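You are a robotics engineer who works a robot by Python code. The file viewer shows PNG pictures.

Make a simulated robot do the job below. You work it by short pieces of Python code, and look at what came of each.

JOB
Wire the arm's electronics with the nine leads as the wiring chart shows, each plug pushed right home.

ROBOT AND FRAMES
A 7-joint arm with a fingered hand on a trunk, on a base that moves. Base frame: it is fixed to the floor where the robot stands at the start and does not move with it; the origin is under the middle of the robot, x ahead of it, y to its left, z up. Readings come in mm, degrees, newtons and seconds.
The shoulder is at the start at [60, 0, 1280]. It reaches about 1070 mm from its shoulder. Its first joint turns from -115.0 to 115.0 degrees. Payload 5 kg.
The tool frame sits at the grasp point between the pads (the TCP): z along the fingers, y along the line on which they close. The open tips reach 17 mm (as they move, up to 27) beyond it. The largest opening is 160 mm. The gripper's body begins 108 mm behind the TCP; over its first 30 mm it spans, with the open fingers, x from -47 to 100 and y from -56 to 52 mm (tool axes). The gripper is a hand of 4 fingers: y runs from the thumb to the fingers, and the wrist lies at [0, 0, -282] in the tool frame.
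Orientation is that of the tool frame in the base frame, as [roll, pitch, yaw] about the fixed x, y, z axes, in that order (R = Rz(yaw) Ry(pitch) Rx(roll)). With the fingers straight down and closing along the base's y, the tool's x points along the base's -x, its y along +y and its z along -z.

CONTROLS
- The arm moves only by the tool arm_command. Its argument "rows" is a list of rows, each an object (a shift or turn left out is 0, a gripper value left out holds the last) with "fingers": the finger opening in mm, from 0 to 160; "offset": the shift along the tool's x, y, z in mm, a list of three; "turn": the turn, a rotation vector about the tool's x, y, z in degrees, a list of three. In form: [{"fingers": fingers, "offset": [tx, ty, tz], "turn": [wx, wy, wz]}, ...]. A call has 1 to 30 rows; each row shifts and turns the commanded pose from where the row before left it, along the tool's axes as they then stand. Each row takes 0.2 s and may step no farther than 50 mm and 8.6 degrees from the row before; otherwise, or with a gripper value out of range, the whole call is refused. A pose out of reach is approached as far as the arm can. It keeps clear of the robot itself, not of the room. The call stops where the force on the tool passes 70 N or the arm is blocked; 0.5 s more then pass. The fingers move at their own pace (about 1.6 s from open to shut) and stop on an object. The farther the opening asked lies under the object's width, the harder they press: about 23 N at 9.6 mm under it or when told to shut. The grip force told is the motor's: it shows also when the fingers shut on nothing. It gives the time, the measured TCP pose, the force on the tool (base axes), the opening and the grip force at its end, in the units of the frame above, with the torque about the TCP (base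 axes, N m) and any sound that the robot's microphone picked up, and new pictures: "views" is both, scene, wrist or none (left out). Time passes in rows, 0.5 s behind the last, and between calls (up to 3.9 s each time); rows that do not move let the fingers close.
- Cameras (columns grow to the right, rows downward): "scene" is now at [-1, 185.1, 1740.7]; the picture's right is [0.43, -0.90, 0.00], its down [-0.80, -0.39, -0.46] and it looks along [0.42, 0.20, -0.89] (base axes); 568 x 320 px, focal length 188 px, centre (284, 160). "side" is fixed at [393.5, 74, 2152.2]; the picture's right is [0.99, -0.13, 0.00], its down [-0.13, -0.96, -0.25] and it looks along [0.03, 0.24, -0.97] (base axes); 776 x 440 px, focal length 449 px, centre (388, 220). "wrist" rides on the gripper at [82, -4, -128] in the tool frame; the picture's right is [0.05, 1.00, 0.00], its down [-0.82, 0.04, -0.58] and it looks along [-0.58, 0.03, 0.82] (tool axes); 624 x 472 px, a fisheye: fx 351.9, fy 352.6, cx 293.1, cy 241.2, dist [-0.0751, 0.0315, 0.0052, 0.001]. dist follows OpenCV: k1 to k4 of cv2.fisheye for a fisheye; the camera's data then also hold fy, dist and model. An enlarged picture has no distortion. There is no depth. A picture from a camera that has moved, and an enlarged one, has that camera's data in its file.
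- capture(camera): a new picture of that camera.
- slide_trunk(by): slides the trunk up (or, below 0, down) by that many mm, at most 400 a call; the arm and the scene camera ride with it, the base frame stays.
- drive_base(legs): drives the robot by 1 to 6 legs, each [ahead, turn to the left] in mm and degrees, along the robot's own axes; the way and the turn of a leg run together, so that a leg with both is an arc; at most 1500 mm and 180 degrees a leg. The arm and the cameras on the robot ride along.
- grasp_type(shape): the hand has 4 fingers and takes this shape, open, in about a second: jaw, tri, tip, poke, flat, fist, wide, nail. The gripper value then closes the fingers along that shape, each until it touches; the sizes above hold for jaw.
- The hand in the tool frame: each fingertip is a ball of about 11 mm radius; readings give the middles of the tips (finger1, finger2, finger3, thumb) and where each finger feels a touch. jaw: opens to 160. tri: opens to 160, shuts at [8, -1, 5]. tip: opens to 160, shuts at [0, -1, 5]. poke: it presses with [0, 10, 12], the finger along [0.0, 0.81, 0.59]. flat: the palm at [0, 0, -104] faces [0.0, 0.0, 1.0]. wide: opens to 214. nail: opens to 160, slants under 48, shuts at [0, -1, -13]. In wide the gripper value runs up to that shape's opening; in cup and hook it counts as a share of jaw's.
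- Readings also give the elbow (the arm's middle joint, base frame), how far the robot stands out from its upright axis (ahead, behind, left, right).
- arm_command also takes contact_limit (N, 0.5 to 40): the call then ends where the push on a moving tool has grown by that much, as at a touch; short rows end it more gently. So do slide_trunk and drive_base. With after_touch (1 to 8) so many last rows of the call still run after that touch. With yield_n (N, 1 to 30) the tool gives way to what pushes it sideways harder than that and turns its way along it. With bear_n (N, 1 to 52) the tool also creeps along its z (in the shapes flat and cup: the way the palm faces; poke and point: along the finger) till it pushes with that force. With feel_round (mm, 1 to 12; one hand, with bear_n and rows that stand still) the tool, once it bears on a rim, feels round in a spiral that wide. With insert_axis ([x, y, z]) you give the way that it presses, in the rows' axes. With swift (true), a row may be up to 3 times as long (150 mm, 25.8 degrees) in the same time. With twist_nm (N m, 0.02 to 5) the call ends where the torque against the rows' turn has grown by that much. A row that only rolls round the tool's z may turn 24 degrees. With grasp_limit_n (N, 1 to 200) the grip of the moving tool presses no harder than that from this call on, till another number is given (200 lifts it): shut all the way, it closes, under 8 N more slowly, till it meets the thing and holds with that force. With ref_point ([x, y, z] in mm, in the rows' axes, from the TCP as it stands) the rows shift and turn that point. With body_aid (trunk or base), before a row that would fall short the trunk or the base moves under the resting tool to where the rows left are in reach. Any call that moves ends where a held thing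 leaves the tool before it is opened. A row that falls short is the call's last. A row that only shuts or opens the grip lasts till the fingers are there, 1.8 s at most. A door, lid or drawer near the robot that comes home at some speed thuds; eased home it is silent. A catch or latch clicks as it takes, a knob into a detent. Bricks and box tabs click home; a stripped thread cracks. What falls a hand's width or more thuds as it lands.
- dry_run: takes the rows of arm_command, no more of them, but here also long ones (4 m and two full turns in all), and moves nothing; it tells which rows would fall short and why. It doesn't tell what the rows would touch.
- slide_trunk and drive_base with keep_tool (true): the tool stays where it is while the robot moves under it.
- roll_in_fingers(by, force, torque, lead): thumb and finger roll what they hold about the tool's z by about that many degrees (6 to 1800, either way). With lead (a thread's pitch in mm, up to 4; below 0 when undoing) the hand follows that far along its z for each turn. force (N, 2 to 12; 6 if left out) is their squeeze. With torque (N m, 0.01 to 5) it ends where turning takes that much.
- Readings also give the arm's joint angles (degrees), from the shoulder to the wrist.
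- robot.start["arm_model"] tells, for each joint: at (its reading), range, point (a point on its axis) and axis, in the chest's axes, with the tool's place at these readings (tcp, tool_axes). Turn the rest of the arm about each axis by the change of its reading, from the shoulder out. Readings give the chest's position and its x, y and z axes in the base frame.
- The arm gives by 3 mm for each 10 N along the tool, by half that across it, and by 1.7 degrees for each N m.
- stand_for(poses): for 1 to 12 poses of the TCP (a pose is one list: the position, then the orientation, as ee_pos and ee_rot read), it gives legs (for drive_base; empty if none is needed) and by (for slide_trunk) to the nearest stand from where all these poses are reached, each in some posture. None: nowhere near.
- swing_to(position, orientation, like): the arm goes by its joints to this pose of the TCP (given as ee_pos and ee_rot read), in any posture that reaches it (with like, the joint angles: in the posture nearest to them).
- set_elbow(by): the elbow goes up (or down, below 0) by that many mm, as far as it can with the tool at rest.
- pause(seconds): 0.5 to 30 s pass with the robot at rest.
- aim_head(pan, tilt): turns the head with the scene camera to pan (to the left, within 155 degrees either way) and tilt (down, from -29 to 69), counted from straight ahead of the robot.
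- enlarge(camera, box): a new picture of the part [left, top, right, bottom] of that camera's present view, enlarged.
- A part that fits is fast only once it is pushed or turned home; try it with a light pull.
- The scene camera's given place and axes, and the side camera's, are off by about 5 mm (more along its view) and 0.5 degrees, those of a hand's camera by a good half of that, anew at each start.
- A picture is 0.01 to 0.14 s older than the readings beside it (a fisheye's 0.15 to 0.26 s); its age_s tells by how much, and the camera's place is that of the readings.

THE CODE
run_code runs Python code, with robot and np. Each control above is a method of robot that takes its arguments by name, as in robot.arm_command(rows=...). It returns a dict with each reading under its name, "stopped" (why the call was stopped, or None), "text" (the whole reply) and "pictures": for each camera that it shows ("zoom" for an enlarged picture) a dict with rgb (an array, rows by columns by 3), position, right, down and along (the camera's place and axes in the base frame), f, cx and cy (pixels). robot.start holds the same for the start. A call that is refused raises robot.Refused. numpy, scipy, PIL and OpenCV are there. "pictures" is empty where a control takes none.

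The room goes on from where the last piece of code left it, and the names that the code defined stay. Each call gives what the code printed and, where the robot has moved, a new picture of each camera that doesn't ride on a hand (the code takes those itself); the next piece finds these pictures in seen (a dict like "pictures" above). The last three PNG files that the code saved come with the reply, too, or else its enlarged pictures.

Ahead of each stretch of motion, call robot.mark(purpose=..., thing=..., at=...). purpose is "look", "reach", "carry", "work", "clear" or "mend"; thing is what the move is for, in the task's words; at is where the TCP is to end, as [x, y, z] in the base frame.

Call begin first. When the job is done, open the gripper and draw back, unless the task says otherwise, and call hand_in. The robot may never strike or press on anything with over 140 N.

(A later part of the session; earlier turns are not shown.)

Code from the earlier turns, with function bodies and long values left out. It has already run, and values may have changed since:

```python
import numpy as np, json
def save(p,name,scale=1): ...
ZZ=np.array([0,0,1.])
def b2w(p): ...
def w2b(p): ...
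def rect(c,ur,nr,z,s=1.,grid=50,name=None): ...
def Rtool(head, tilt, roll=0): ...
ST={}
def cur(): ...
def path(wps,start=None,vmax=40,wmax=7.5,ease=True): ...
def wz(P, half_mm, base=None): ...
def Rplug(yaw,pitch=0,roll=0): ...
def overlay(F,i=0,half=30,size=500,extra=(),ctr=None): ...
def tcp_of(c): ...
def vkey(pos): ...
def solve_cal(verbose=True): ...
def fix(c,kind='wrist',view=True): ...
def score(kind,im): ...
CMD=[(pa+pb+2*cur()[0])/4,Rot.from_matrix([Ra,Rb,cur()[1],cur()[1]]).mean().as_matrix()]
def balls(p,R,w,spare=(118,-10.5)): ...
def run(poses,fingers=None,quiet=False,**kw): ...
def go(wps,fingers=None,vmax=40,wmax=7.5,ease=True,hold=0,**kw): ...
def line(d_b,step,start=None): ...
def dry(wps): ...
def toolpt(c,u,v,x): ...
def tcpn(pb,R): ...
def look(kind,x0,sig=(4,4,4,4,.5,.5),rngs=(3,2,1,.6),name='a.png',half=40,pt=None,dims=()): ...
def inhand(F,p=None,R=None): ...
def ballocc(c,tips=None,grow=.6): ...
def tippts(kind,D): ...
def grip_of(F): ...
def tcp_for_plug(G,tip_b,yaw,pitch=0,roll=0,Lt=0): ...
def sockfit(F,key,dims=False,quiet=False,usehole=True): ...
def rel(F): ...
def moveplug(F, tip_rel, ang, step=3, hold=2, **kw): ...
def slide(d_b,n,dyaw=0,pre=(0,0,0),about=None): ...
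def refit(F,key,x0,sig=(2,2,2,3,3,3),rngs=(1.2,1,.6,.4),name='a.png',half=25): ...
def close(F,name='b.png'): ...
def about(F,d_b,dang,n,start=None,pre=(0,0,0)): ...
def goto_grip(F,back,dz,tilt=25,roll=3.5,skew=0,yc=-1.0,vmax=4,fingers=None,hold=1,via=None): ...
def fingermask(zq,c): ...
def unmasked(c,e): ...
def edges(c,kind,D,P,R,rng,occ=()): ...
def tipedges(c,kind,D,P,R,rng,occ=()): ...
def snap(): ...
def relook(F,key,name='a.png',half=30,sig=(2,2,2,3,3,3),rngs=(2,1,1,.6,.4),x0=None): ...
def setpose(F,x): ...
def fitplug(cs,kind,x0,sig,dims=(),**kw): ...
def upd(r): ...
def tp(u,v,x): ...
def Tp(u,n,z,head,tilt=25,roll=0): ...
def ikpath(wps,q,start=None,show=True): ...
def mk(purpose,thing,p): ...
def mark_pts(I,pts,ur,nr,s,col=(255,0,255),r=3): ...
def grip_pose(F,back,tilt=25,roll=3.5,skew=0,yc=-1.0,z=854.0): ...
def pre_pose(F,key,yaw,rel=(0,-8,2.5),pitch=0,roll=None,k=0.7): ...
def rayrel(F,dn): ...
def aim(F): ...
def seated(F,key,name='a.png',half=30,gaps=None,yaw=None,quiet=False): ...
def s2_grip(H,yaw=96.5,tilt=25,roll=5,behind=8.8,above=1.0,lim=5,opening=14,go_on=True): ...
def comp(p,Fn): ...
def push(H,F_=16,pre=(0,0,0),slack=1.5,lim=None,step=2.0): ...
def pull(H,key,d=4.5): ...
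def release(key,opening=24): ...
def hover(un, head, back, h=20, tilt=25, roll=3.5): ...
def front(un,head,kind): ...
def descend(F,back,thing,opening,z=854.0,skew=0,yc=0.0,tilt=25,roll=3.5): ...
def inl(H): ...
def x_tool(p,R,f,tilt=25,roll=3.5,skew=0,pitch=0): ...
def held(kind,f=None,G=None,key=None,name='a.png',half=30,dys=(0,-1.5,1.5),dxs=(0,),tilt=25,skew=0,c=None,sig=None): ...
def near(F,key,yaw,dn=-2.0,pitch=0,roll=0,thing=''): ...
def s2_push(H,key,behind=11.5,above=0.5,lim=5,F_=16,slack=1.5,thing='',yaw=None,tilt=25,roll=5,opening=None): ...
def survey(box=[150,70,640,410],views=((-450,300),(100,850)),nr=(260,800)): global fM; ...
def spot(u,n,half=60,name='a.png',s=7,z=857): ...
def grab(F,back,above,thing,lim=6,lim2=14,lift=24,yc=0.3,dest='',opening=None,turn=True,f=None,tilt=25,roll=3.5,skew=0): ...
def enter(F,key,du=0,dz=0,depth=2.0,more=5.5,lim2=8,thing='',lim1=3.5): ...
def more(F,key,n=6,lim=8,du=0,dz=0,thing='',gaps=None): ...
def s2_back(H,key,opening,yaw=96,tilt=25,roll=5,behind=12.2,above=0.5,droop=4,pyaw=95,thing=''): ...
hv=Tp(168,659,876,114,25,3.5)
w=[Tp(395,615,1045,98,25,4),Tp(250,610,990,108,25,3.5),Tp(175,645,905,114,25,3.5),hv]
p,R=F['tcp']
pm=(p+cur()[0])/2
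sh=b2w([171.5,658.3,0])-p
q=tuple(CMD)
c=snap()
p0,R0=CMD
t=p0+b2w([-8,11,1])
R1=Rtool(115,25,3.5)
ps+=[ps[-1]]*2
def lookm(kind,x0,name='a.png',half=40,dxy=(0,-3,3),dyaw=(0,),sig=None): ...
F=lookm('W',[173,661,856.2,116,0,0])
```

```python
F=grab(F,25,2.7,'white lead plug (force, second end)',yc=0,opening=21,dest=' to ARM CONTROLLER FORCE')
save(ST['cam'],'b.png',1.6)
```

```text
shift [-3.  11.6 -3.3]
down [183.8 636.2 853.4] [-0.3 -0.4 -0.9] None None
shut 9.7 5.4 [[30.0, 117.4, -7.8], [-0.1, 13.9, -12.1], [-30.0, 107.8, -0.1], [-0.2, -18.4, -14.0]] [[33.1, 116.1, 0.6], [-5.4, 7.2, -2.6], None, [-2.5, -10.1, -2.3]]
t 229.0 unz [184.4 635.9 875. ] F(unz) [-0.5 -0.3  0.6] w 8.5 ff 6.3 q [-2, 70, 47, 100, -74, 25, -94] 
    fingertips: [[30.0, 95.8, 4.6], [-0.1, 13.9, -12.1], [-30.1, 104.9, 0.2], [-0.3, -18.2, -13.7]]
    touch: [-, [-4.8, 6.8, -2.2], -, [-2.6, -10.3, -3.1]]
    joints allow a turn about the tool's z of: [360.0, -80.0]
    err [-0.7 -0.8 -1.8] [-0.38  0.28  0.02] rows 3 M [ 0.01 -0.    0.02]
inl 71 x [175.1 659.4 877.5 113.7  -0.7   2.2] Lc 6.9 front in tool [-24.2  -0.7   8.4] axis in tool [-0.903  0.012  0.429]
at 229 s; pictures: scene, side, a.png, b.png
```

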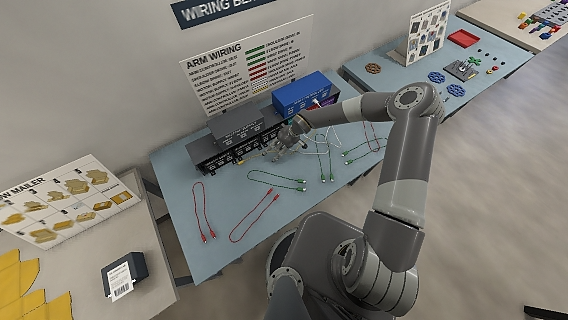

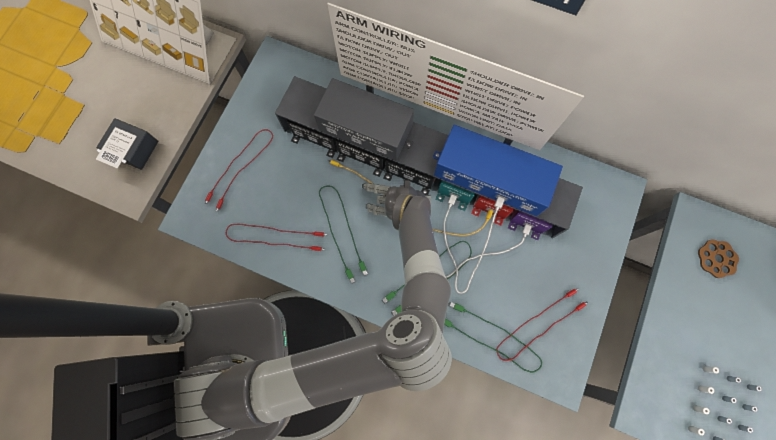

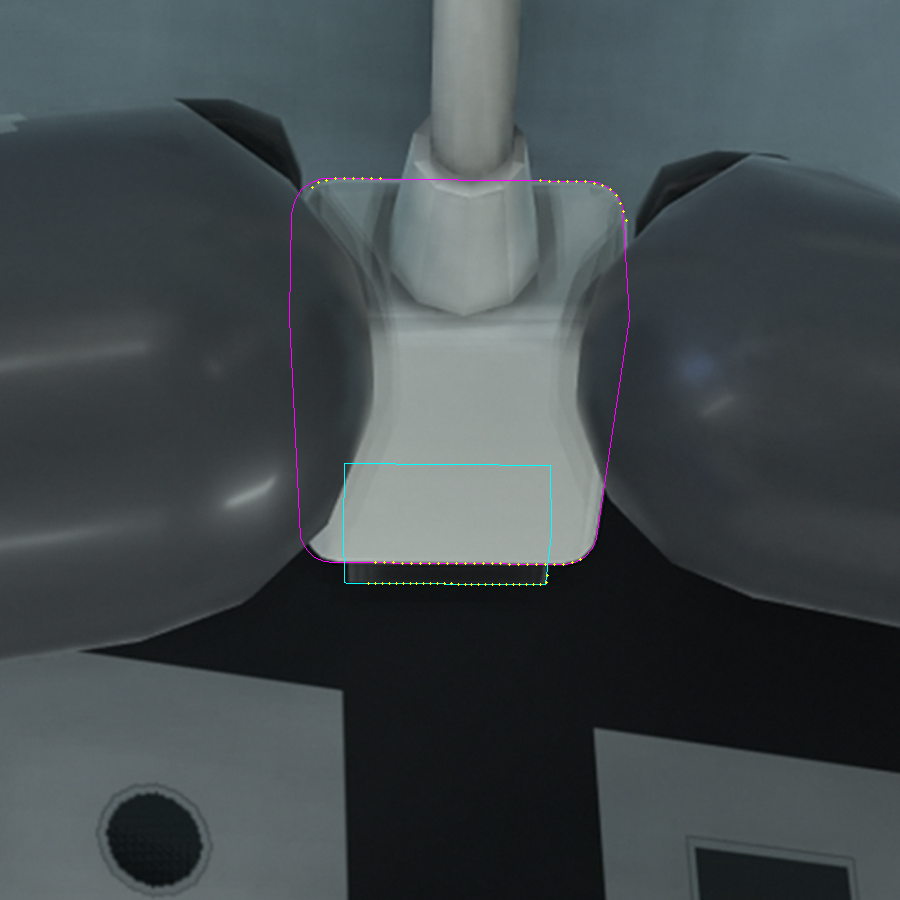

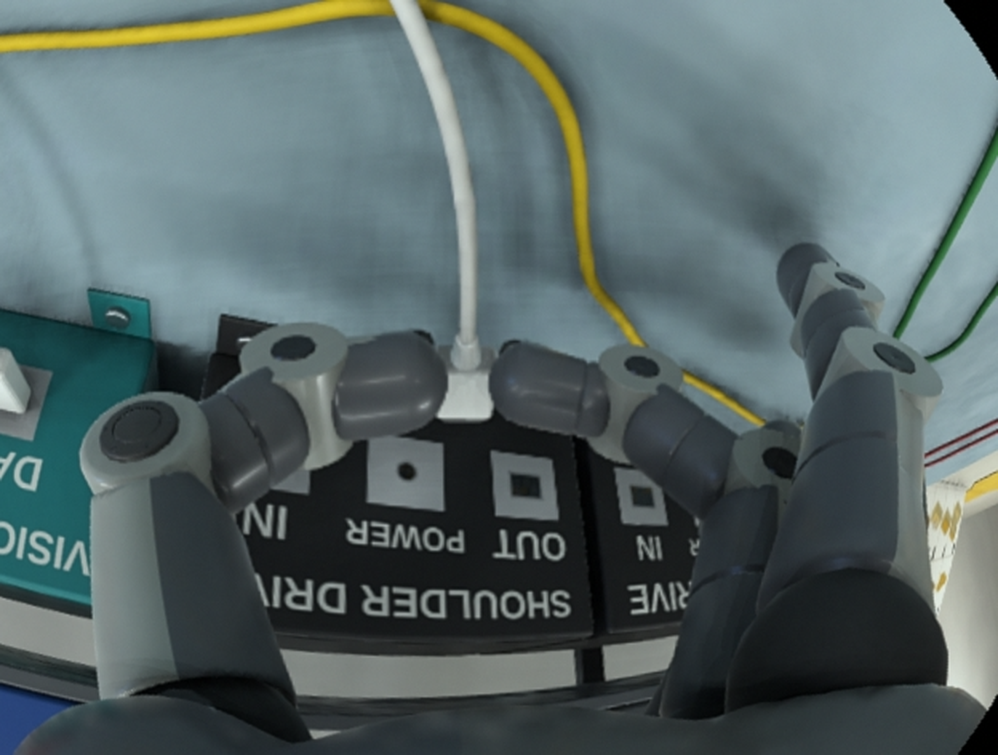

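```python
t,Rt=pre_pose(F,'FORCE',96,(2.2,-9,5),roll=0,k=0.4)
w=[Tp(215,612,945,108,25,3.5),Tp(320,612,1025,99,25,2.5),(t+b2w([-1,-12,5]),Rt),(t,Rt)]
print(w2b(t)); dry(w)
mk('carry','white lead plug to ARM CONTROLLER FORCE',t)
G=grip_of(F)
r=go(w,fingers=0,vmax=30,wmax=6.5,hold=2)
F=held('W',G=G,key='FORCE',dys=(0,1,-1)); save(ST['cam'],'b.png',1.6)
```

```text
[ 369.5017019   656.7400755  1014.20146734]
every row is in reach

t 231.8 unz [ 367.7  658.2 1013.3] F(unz) [ 0.1  0.3 -0.7] w 8.6 ff 7.0 q [10, 63, 56, 90, -64, 41, -106] 
    mean force: [0.51, 0.17, -0.15]
    fingertips: [[29.4, 94.2, 4.5], [-0.1, 13.9, -12.1], [-30.0, 94.4, 3.5], [0.3, -18.4, -14.2]]
    touch: [-, [-5.0, 7.8, -2.5], -, [-3.5, -10.3, -1.9]]
    joints allow a turn about the tool's z of: [360.0, -70.0]
    err [-1.8  1.5 -0.9] [-0.11  0.14  0.09] rows 13 M [ 0.    0.01 -0.04]
inl 89 x [ 366.4  684.1 1014.1   95.3    0.2   -0.7] Lc 6.9 front in tool [-24.9  -1.    9. ] axis in tool [-0.907 -0.003  0.421]
socket FORCE [ 365.82  696.25 1012.6    13.2     5.49] d [ 1.08 -1.51  1.32] n 55 med 0.51
tip-socket [-0.04 -5.18  1.51] axis at mouth [-0.52  1.53] body gap 12.15 ang [95.3  0.2 -0.7]
finger3 gap to face 7.9
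sight error u,z [-0.7  -1.29] tip n -5.2
at 232 s; pictures: scene, side, a.png, b.png
```

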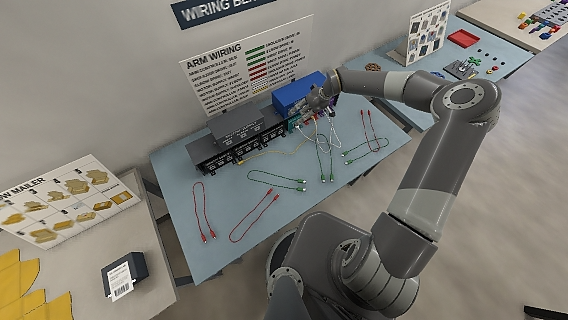

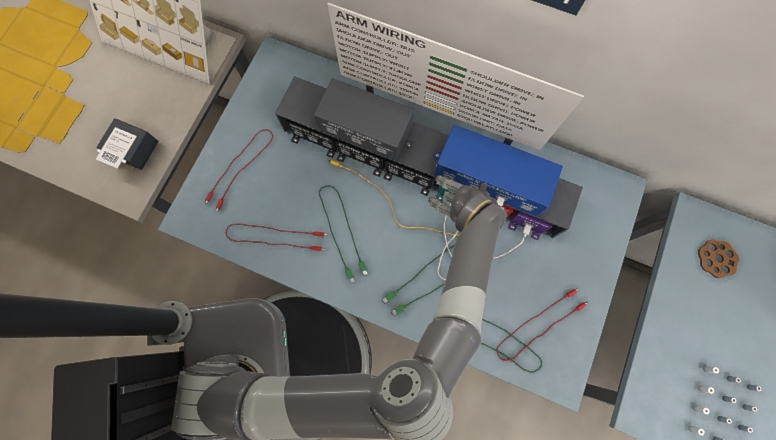

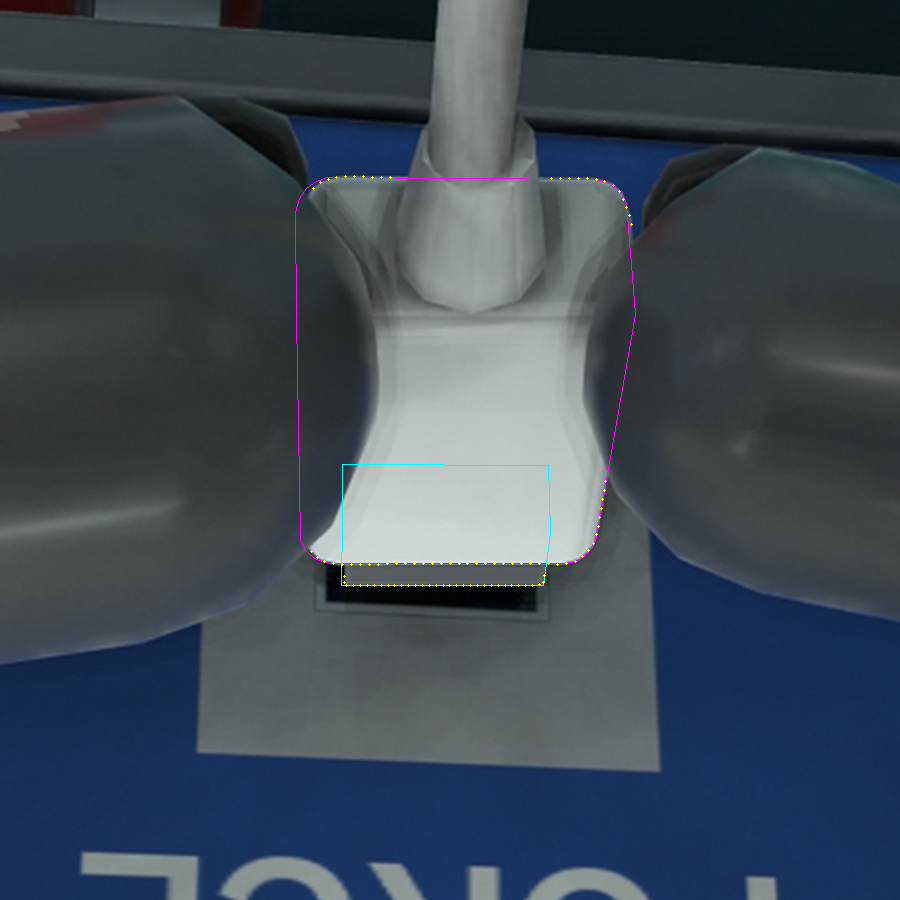

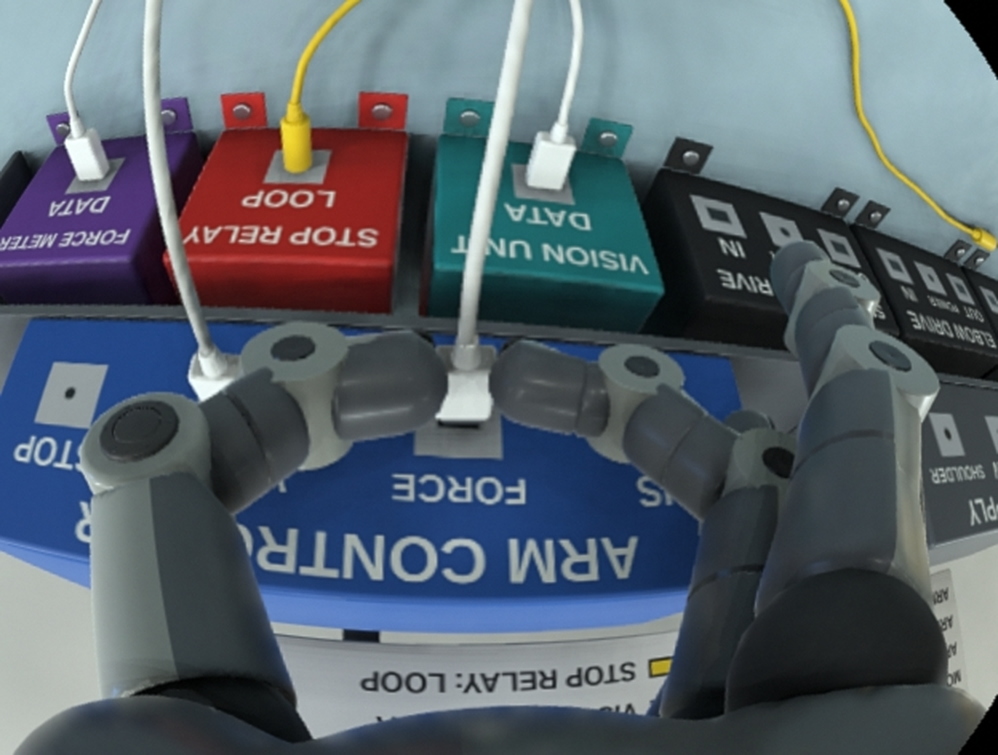

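```python
F=near(F,'FORCE',95.8,dn=-2,thing='white lead plug to ARM CONTROLLER FORCE')
```

```text
t 232.9 unz [ 368.3  660.1 1013.2] F(unz) [-0.3 -0.9  0.4] w 8.6 ff 6.3 q [10, 64, 57, 88, -64, 43, -107] 
    mean force: [-0.42, -1.17, -0.12]
    fingertips: [[29.4, 94.2, 4.5], [-0.1, 13.9, -12.1], [-30.0, 94.4, 3.5], [0.3, -18.4, -14.2]]
    touch: [-, [-3.1, 7.0, -1.8], -, [-5.1, -10.7, -2.4]]
    joints allow a turn about the tool's z of: [360.0, -60.0]
    err [-1.8  0.2 -0.9] [-0.15 -0.15 -0.21] rows 4 M [ 0.01  0.02 -0.03]
inl 85 x [ 368.6  687.8 1015.3   94.4   -0.2    0.4] Lc 6.7 front in tool [-25.   -1.4   9.6] axis in tool [-0.906 -0.023  0.424]
socket FORCE [ 365.73  697.12 1011.96   13.2     5.5 ] d [ 0.99 -0.64  0.67] n 33 med 0.38
tip-socket [ 2.31 -2.31  3.32] axis at mouth [2.13 3.32] body gap 9.29 ang [94.4 -0.2  0.4]
finger3 gap to face 5.9
sight error u,z [1.93 1.87] tip n -2.3
at 233 s; pictures: scene, side, a.png, b.png
```

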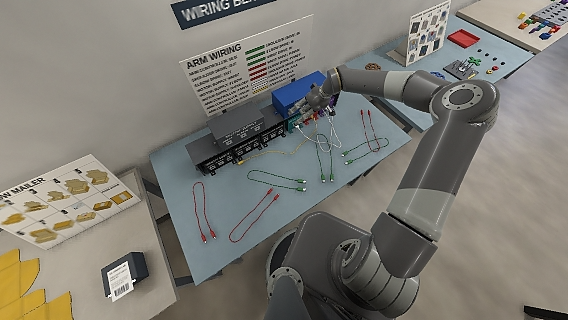

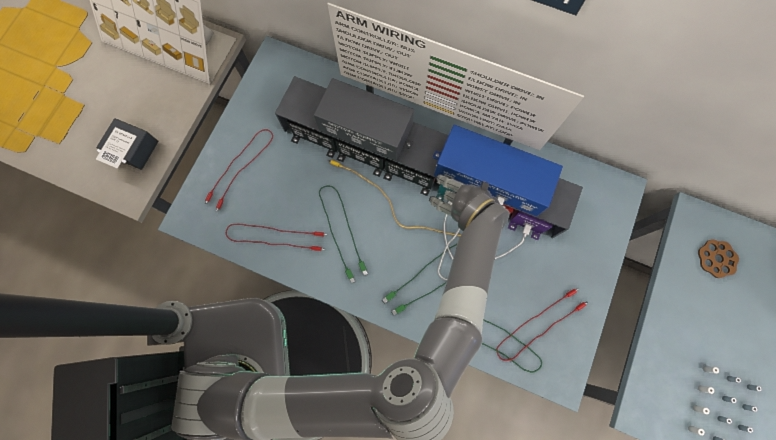

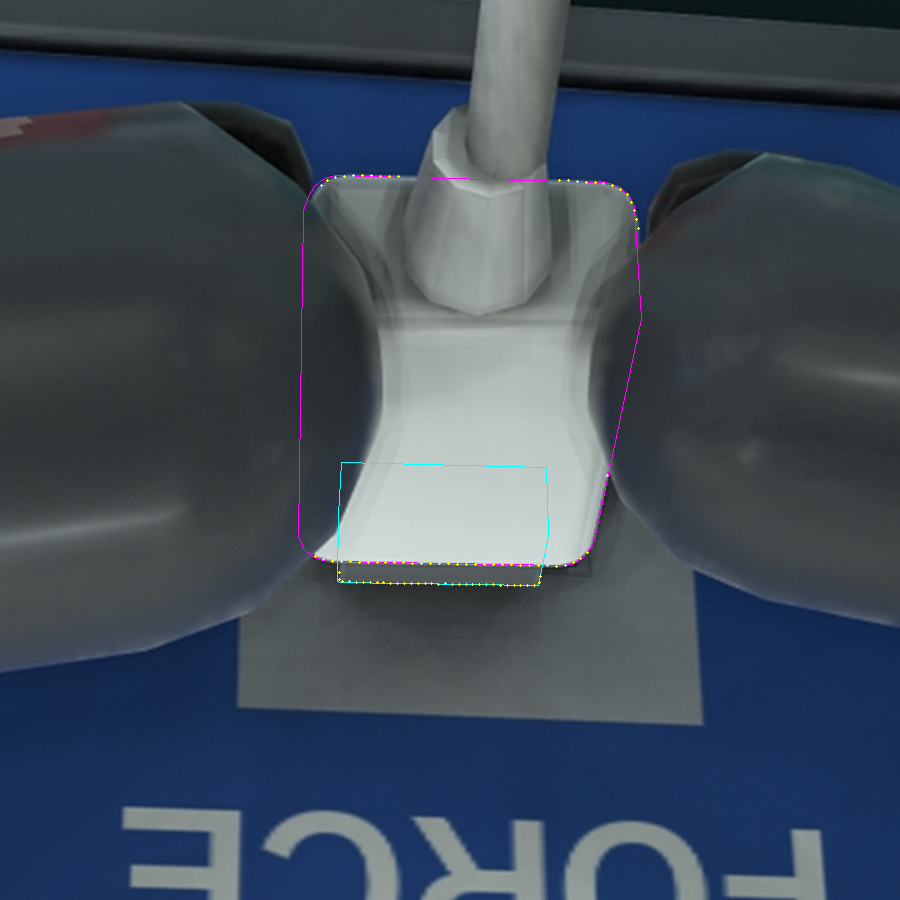

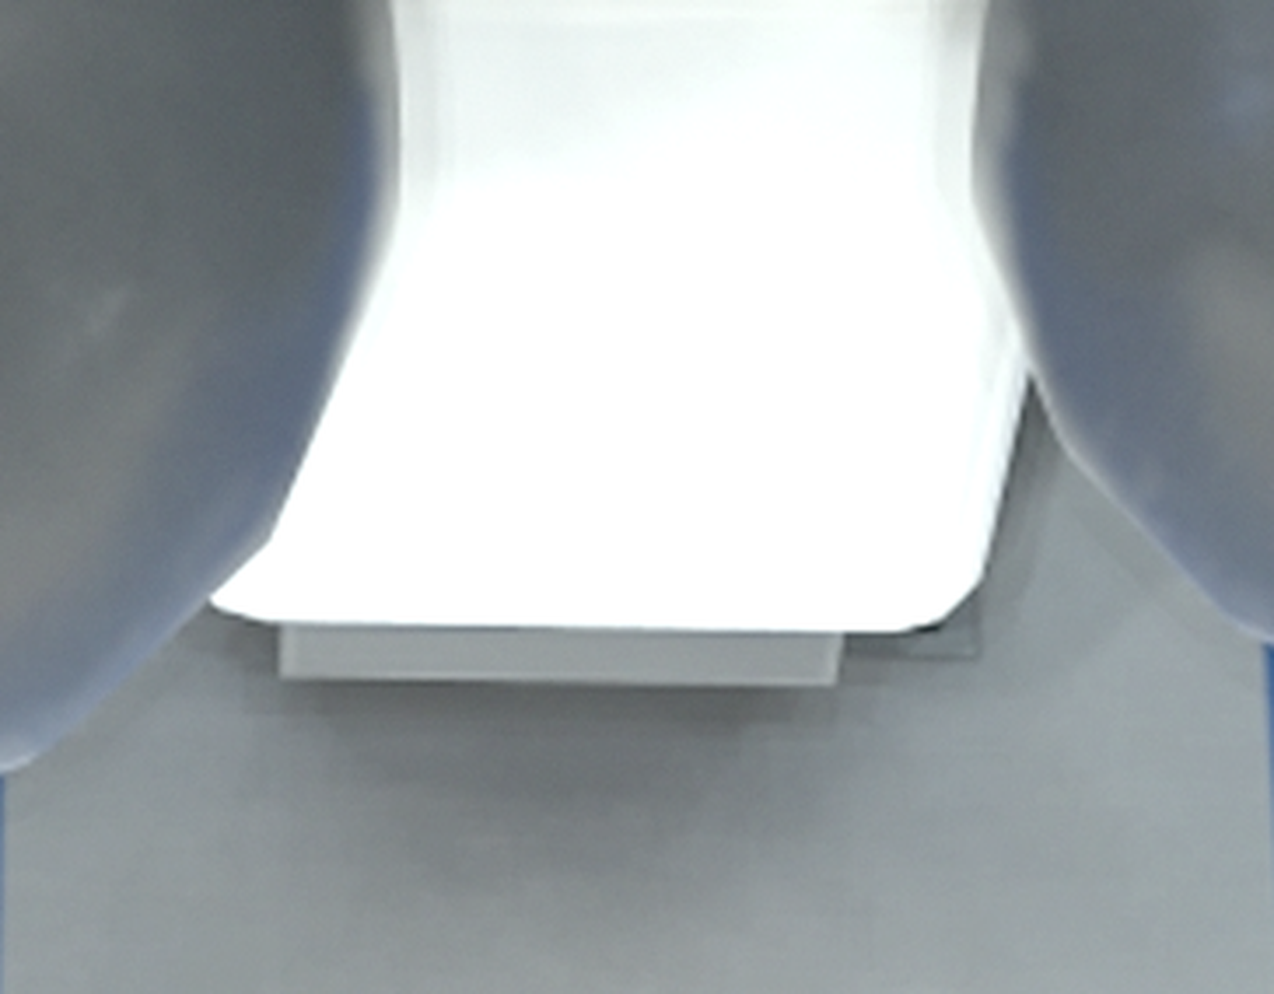

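```python
def nudge(F,key,d,dang=(0,0,0),thing='',lim=3,step=1.5,purpose='carry'):
    G=grip_of(F); mk(purpose,thing or 'plug to '+key,CMD[0]+b2w(d)); n=max(2,int(np.ceil(np.linalg.norm(d)/step)))
    ps=about(F,d,dang,n,pre=(0,0,0)); ps+=[ps[-1]]*2
    r=run(ps,fingers=0,contact_limit=lim); F=held(F['kind'],G=G,key=key,dys=(0,)); close(F); return F
F=nudge(F,'FORCE',[-2.0,-0.9,-3.0],(1.2,0,0),thing='white lead plug to ARM CONTROLLER FORCE',purpose='mend')
```

```text
t 234.2 unz [ 368.6  659.7 1009.6] F(unz) [ 0.7 -0.3 -0.7] w 8.6 ff 6.2 q [11, 64, 57, 88, -64, 43, -109] 
    mean force: [0.18, -0.15, -0.3]
    fingertips: [[29.4, 94.2, 4.5], [-0.1, 13.9, -12.1], [-30.0, 94.4, 3.5], [0.3, -18.4, -14.2]]
    touch: [-, [-3.3, 7.0, -2.0], -, [-5.7, -9.7, -1.9]]
    joints allow a turn about the tool's z of: [360.0, -60.0]
    err [-0.2  0.7 -1.5] [-0.16 -0.07 -0.37] rows 5 M [ 0.04  0.   -0.01]
inl 83 x [ 366.4  686.6 1012.4   96.    -0.4    1.3] Lc 6.3 front in tool [-24.9  -1.2  10.2] axis in tool [-0.903 -0.014  0.43 ]
socket FORCE [ 366.43  696.   1012.25   13.2     5.49] d [ 1.68 -1.76  0.96] n 52 med 0.41
tip-socket [-0.73 -2.45  0.11] axis at mouth [-0.99  0.09] body gap 9.41 ang [96.  -0.4  1.3]
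finger3 gap to face 8.0
sight error u,z [-1.12 -1.36] tip n -2.4
at 234 s; pictures: scene, side, a.png, b.png
```

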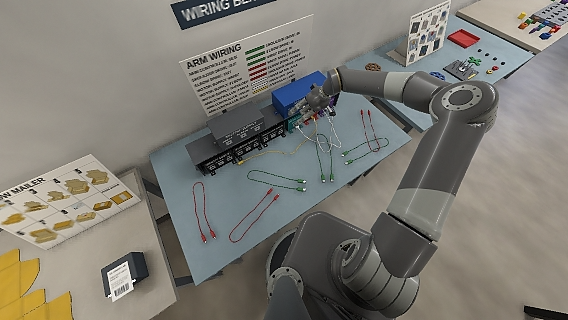

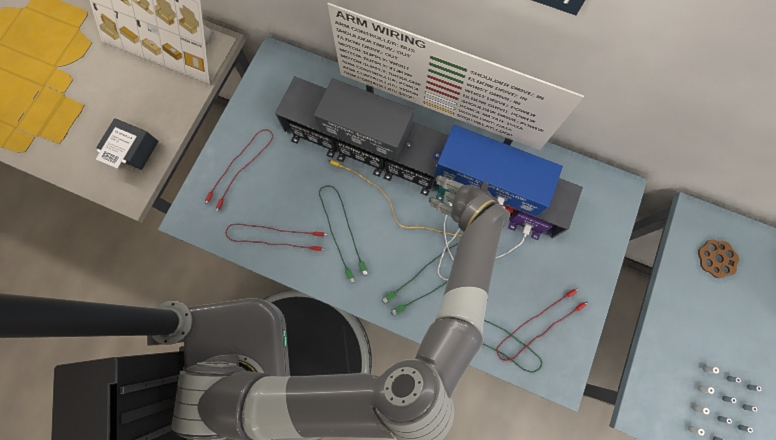

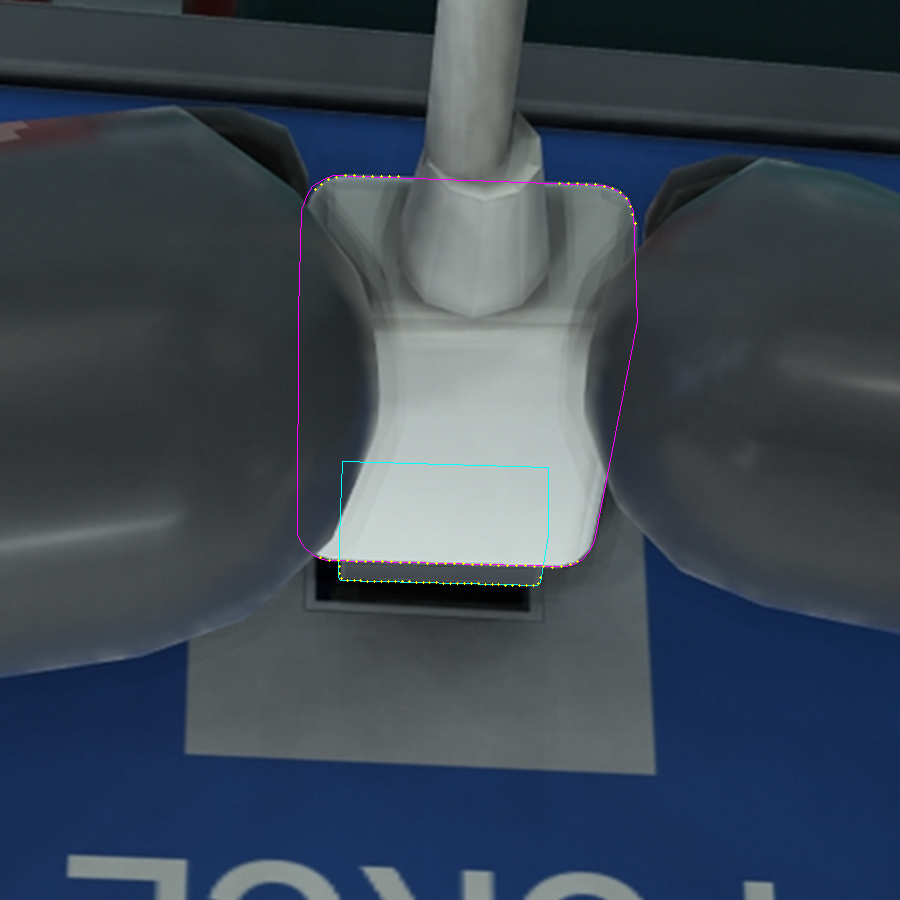

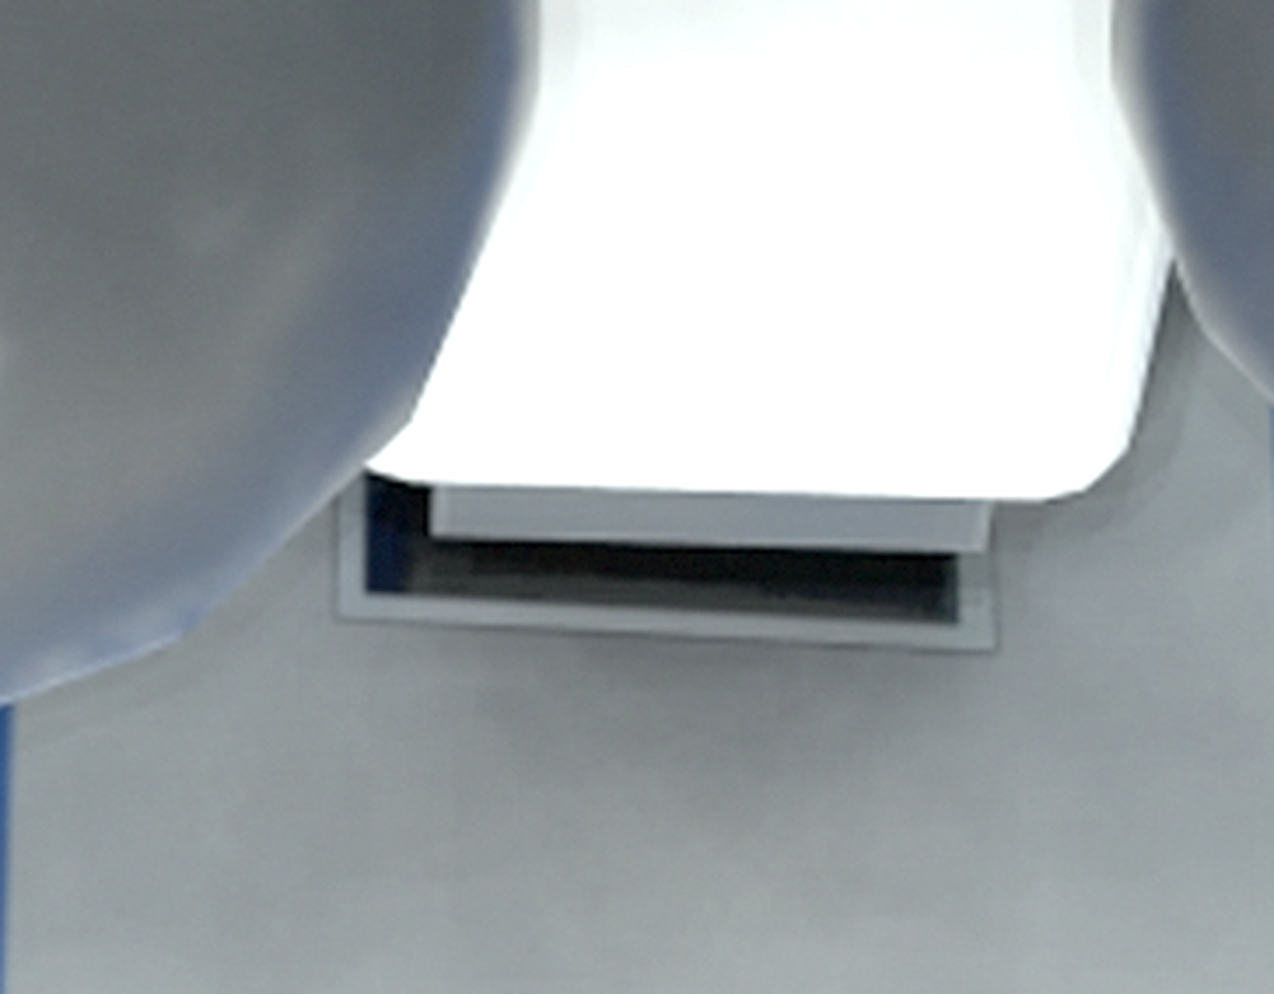

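```python
def feed(F,key,pts,lim=3.5,thing=''):
    G=grip_of(F); p0,R0=CMD; mk('work',thing or 'plug into '+key,p0+b2w(pts[-1]))
    ps=[(p0+b2w(d),R0) for d in pts]; ps+=[ps[-1]]
    r=run(ps,fingers=0,contact_limit=lim); F=held(F['kind'],G=G,key=key,dys=(0,)); close(F); return F
F=feed(F,'FORCE',[(.5,.6,-.1),(.75,1.6,-.2),(.95,2.7,-.2),(.9,3.8,-.2),(.7,4.8,-.2)],thing='white lead plug into ARM CONTROLLER FORCE')
```

```text
t 236.0 unz [ 368.5  661.8 1010.3] F(unz) [ 0.5 -0.5  0. ] w 8.5 ff 10.8 q [10, 64, 57, 88, -64, 43, -109] STOP:stopped in row 6: the force on the tool changed by as much as was asked; the commanded pose now lies on the row's line, as far along as the tool got
    fingertips: [[29.4, 94.2, 4.5], [-0.1, 13.9, -12.1], [-30.0, 94.4, 3.5], [0.3, -18.4, -14.2]]
    touch: [-, [-3.9, 6.7, -2.5], -, [-2.3, -10.1, -1.5]]
    joints allow a turn about the tool's z of: [360.0, -60.0]
    stopped in row 6: the force on the tool changed by as much as was asked; the commanded pose now lies on the row's line, as far along as the tool got
    err [-1.  -2.1 -0.6] [-0.16 -0.07 -0.37] rows 6 M [-0.04 -0.03  0.  ]
inl 80 x [ 366.5  689.2 1011.5   96.8    0.2    1.4] Lc 6.7 front in tool [-25.   -0.7  10.1] axis in tool [-0.908  0.001  0.42 ]
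socket FORCE [ 365.26  696.64 1011.31   13.2     5.5 ] d [ 0.52 -1.12  0.03] n 42 med 0.31
tip-socket [ 0.45 -0.44  0.24] axis at mouth [0.4  0.24] body gap 7.39 ang [96.8  0.2  1.4]
finger3 gap to face 5.8
sight error u,z [ 0.36 -0.23] tip n -0.4
at 236 s; pictures: scene, side, a.png, b.png
```

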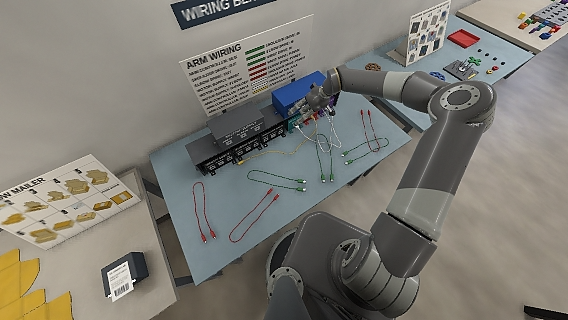

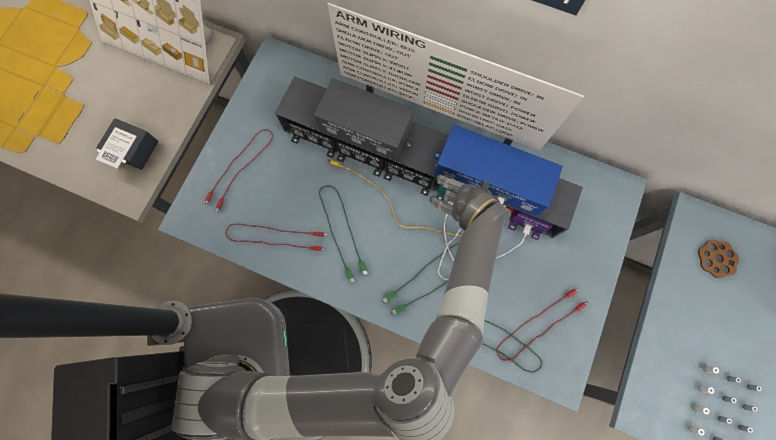

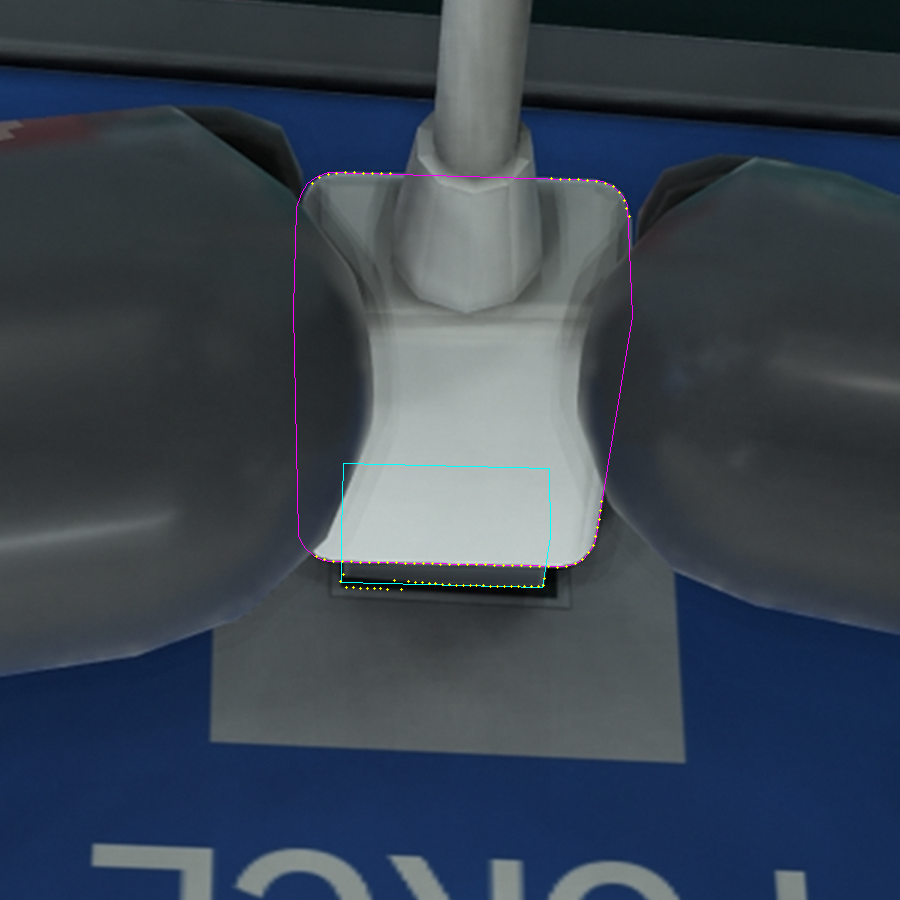

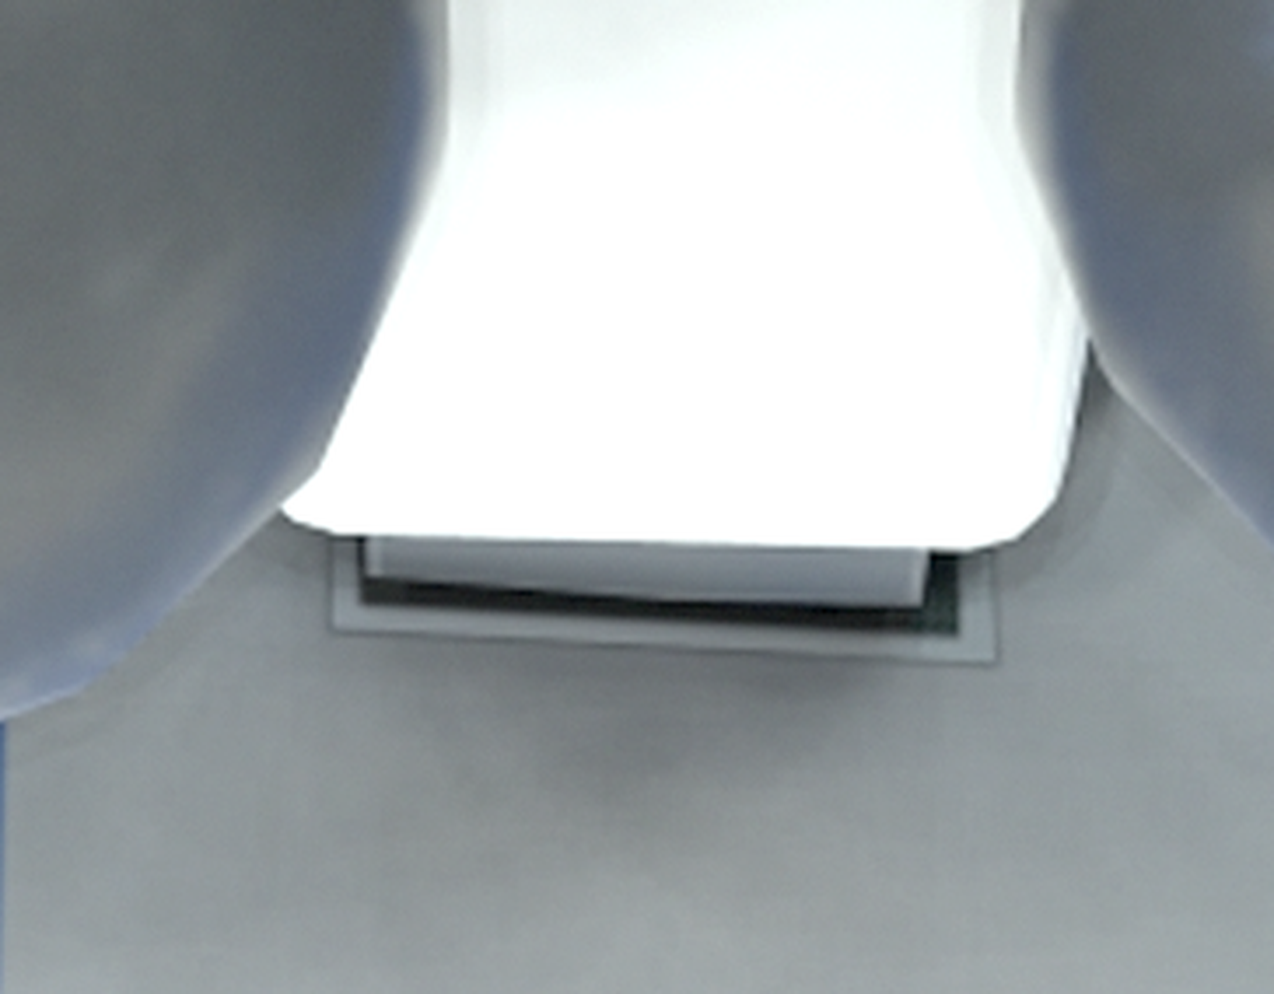

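```python
H=more(F,'FORCE',n=7,lim=8,du=-.3,thing='white lead plug into ARM CONTROLLER FORCE',gaps=(3.5,5,6.5))
```

```text
t 238.2 unz [ 367.9  665.7 1010.9] F(unz) [-0.3 -3.6 -0.1] w 8.3 ff 14.1 q [10, 64, 57, 87, -64, 44, -109] STOP:stopped in row 8: the force on the tool changed by as much as was asked; the commanded pose now lies on the row's line, as far along as the tool got
    fingertips: [[30.3, 94.8, 4.1], [-0.1, 13.9, -12.1], [-30.3, 94.9, 4.8], [0.3, -18.4, -14.2]]
    touch: [-, [-3.8, 6.7, -1.9], -, [-1.3, -9.6, -2.3]]
    joints allow a turn about the tool's z of: [360.0, -60.0]
    stopped in row 8: the force on the tool changed by as much as was asked; the commanded pose now lies on the row's line, as far along as the tool got
    err [ 0.6 -3.1  0.2] [-0.12  0.17 -0.02] rows 8 M [ 0.03 -0.01  0.  ]
inliers 57 front in tool [-24.4  -0.2  10.6] rear in tool [ 1.  -0.6 -0.4]
tip-socket [-0.17  2.33 -0.01] axis at mouth [ 0.13 -0.07] body gap 4.61 ang [97.4  1.5  2.2]
finger3 gap to face 1.5
at 238 s; pictures: scene, side, a.png, b.png
```

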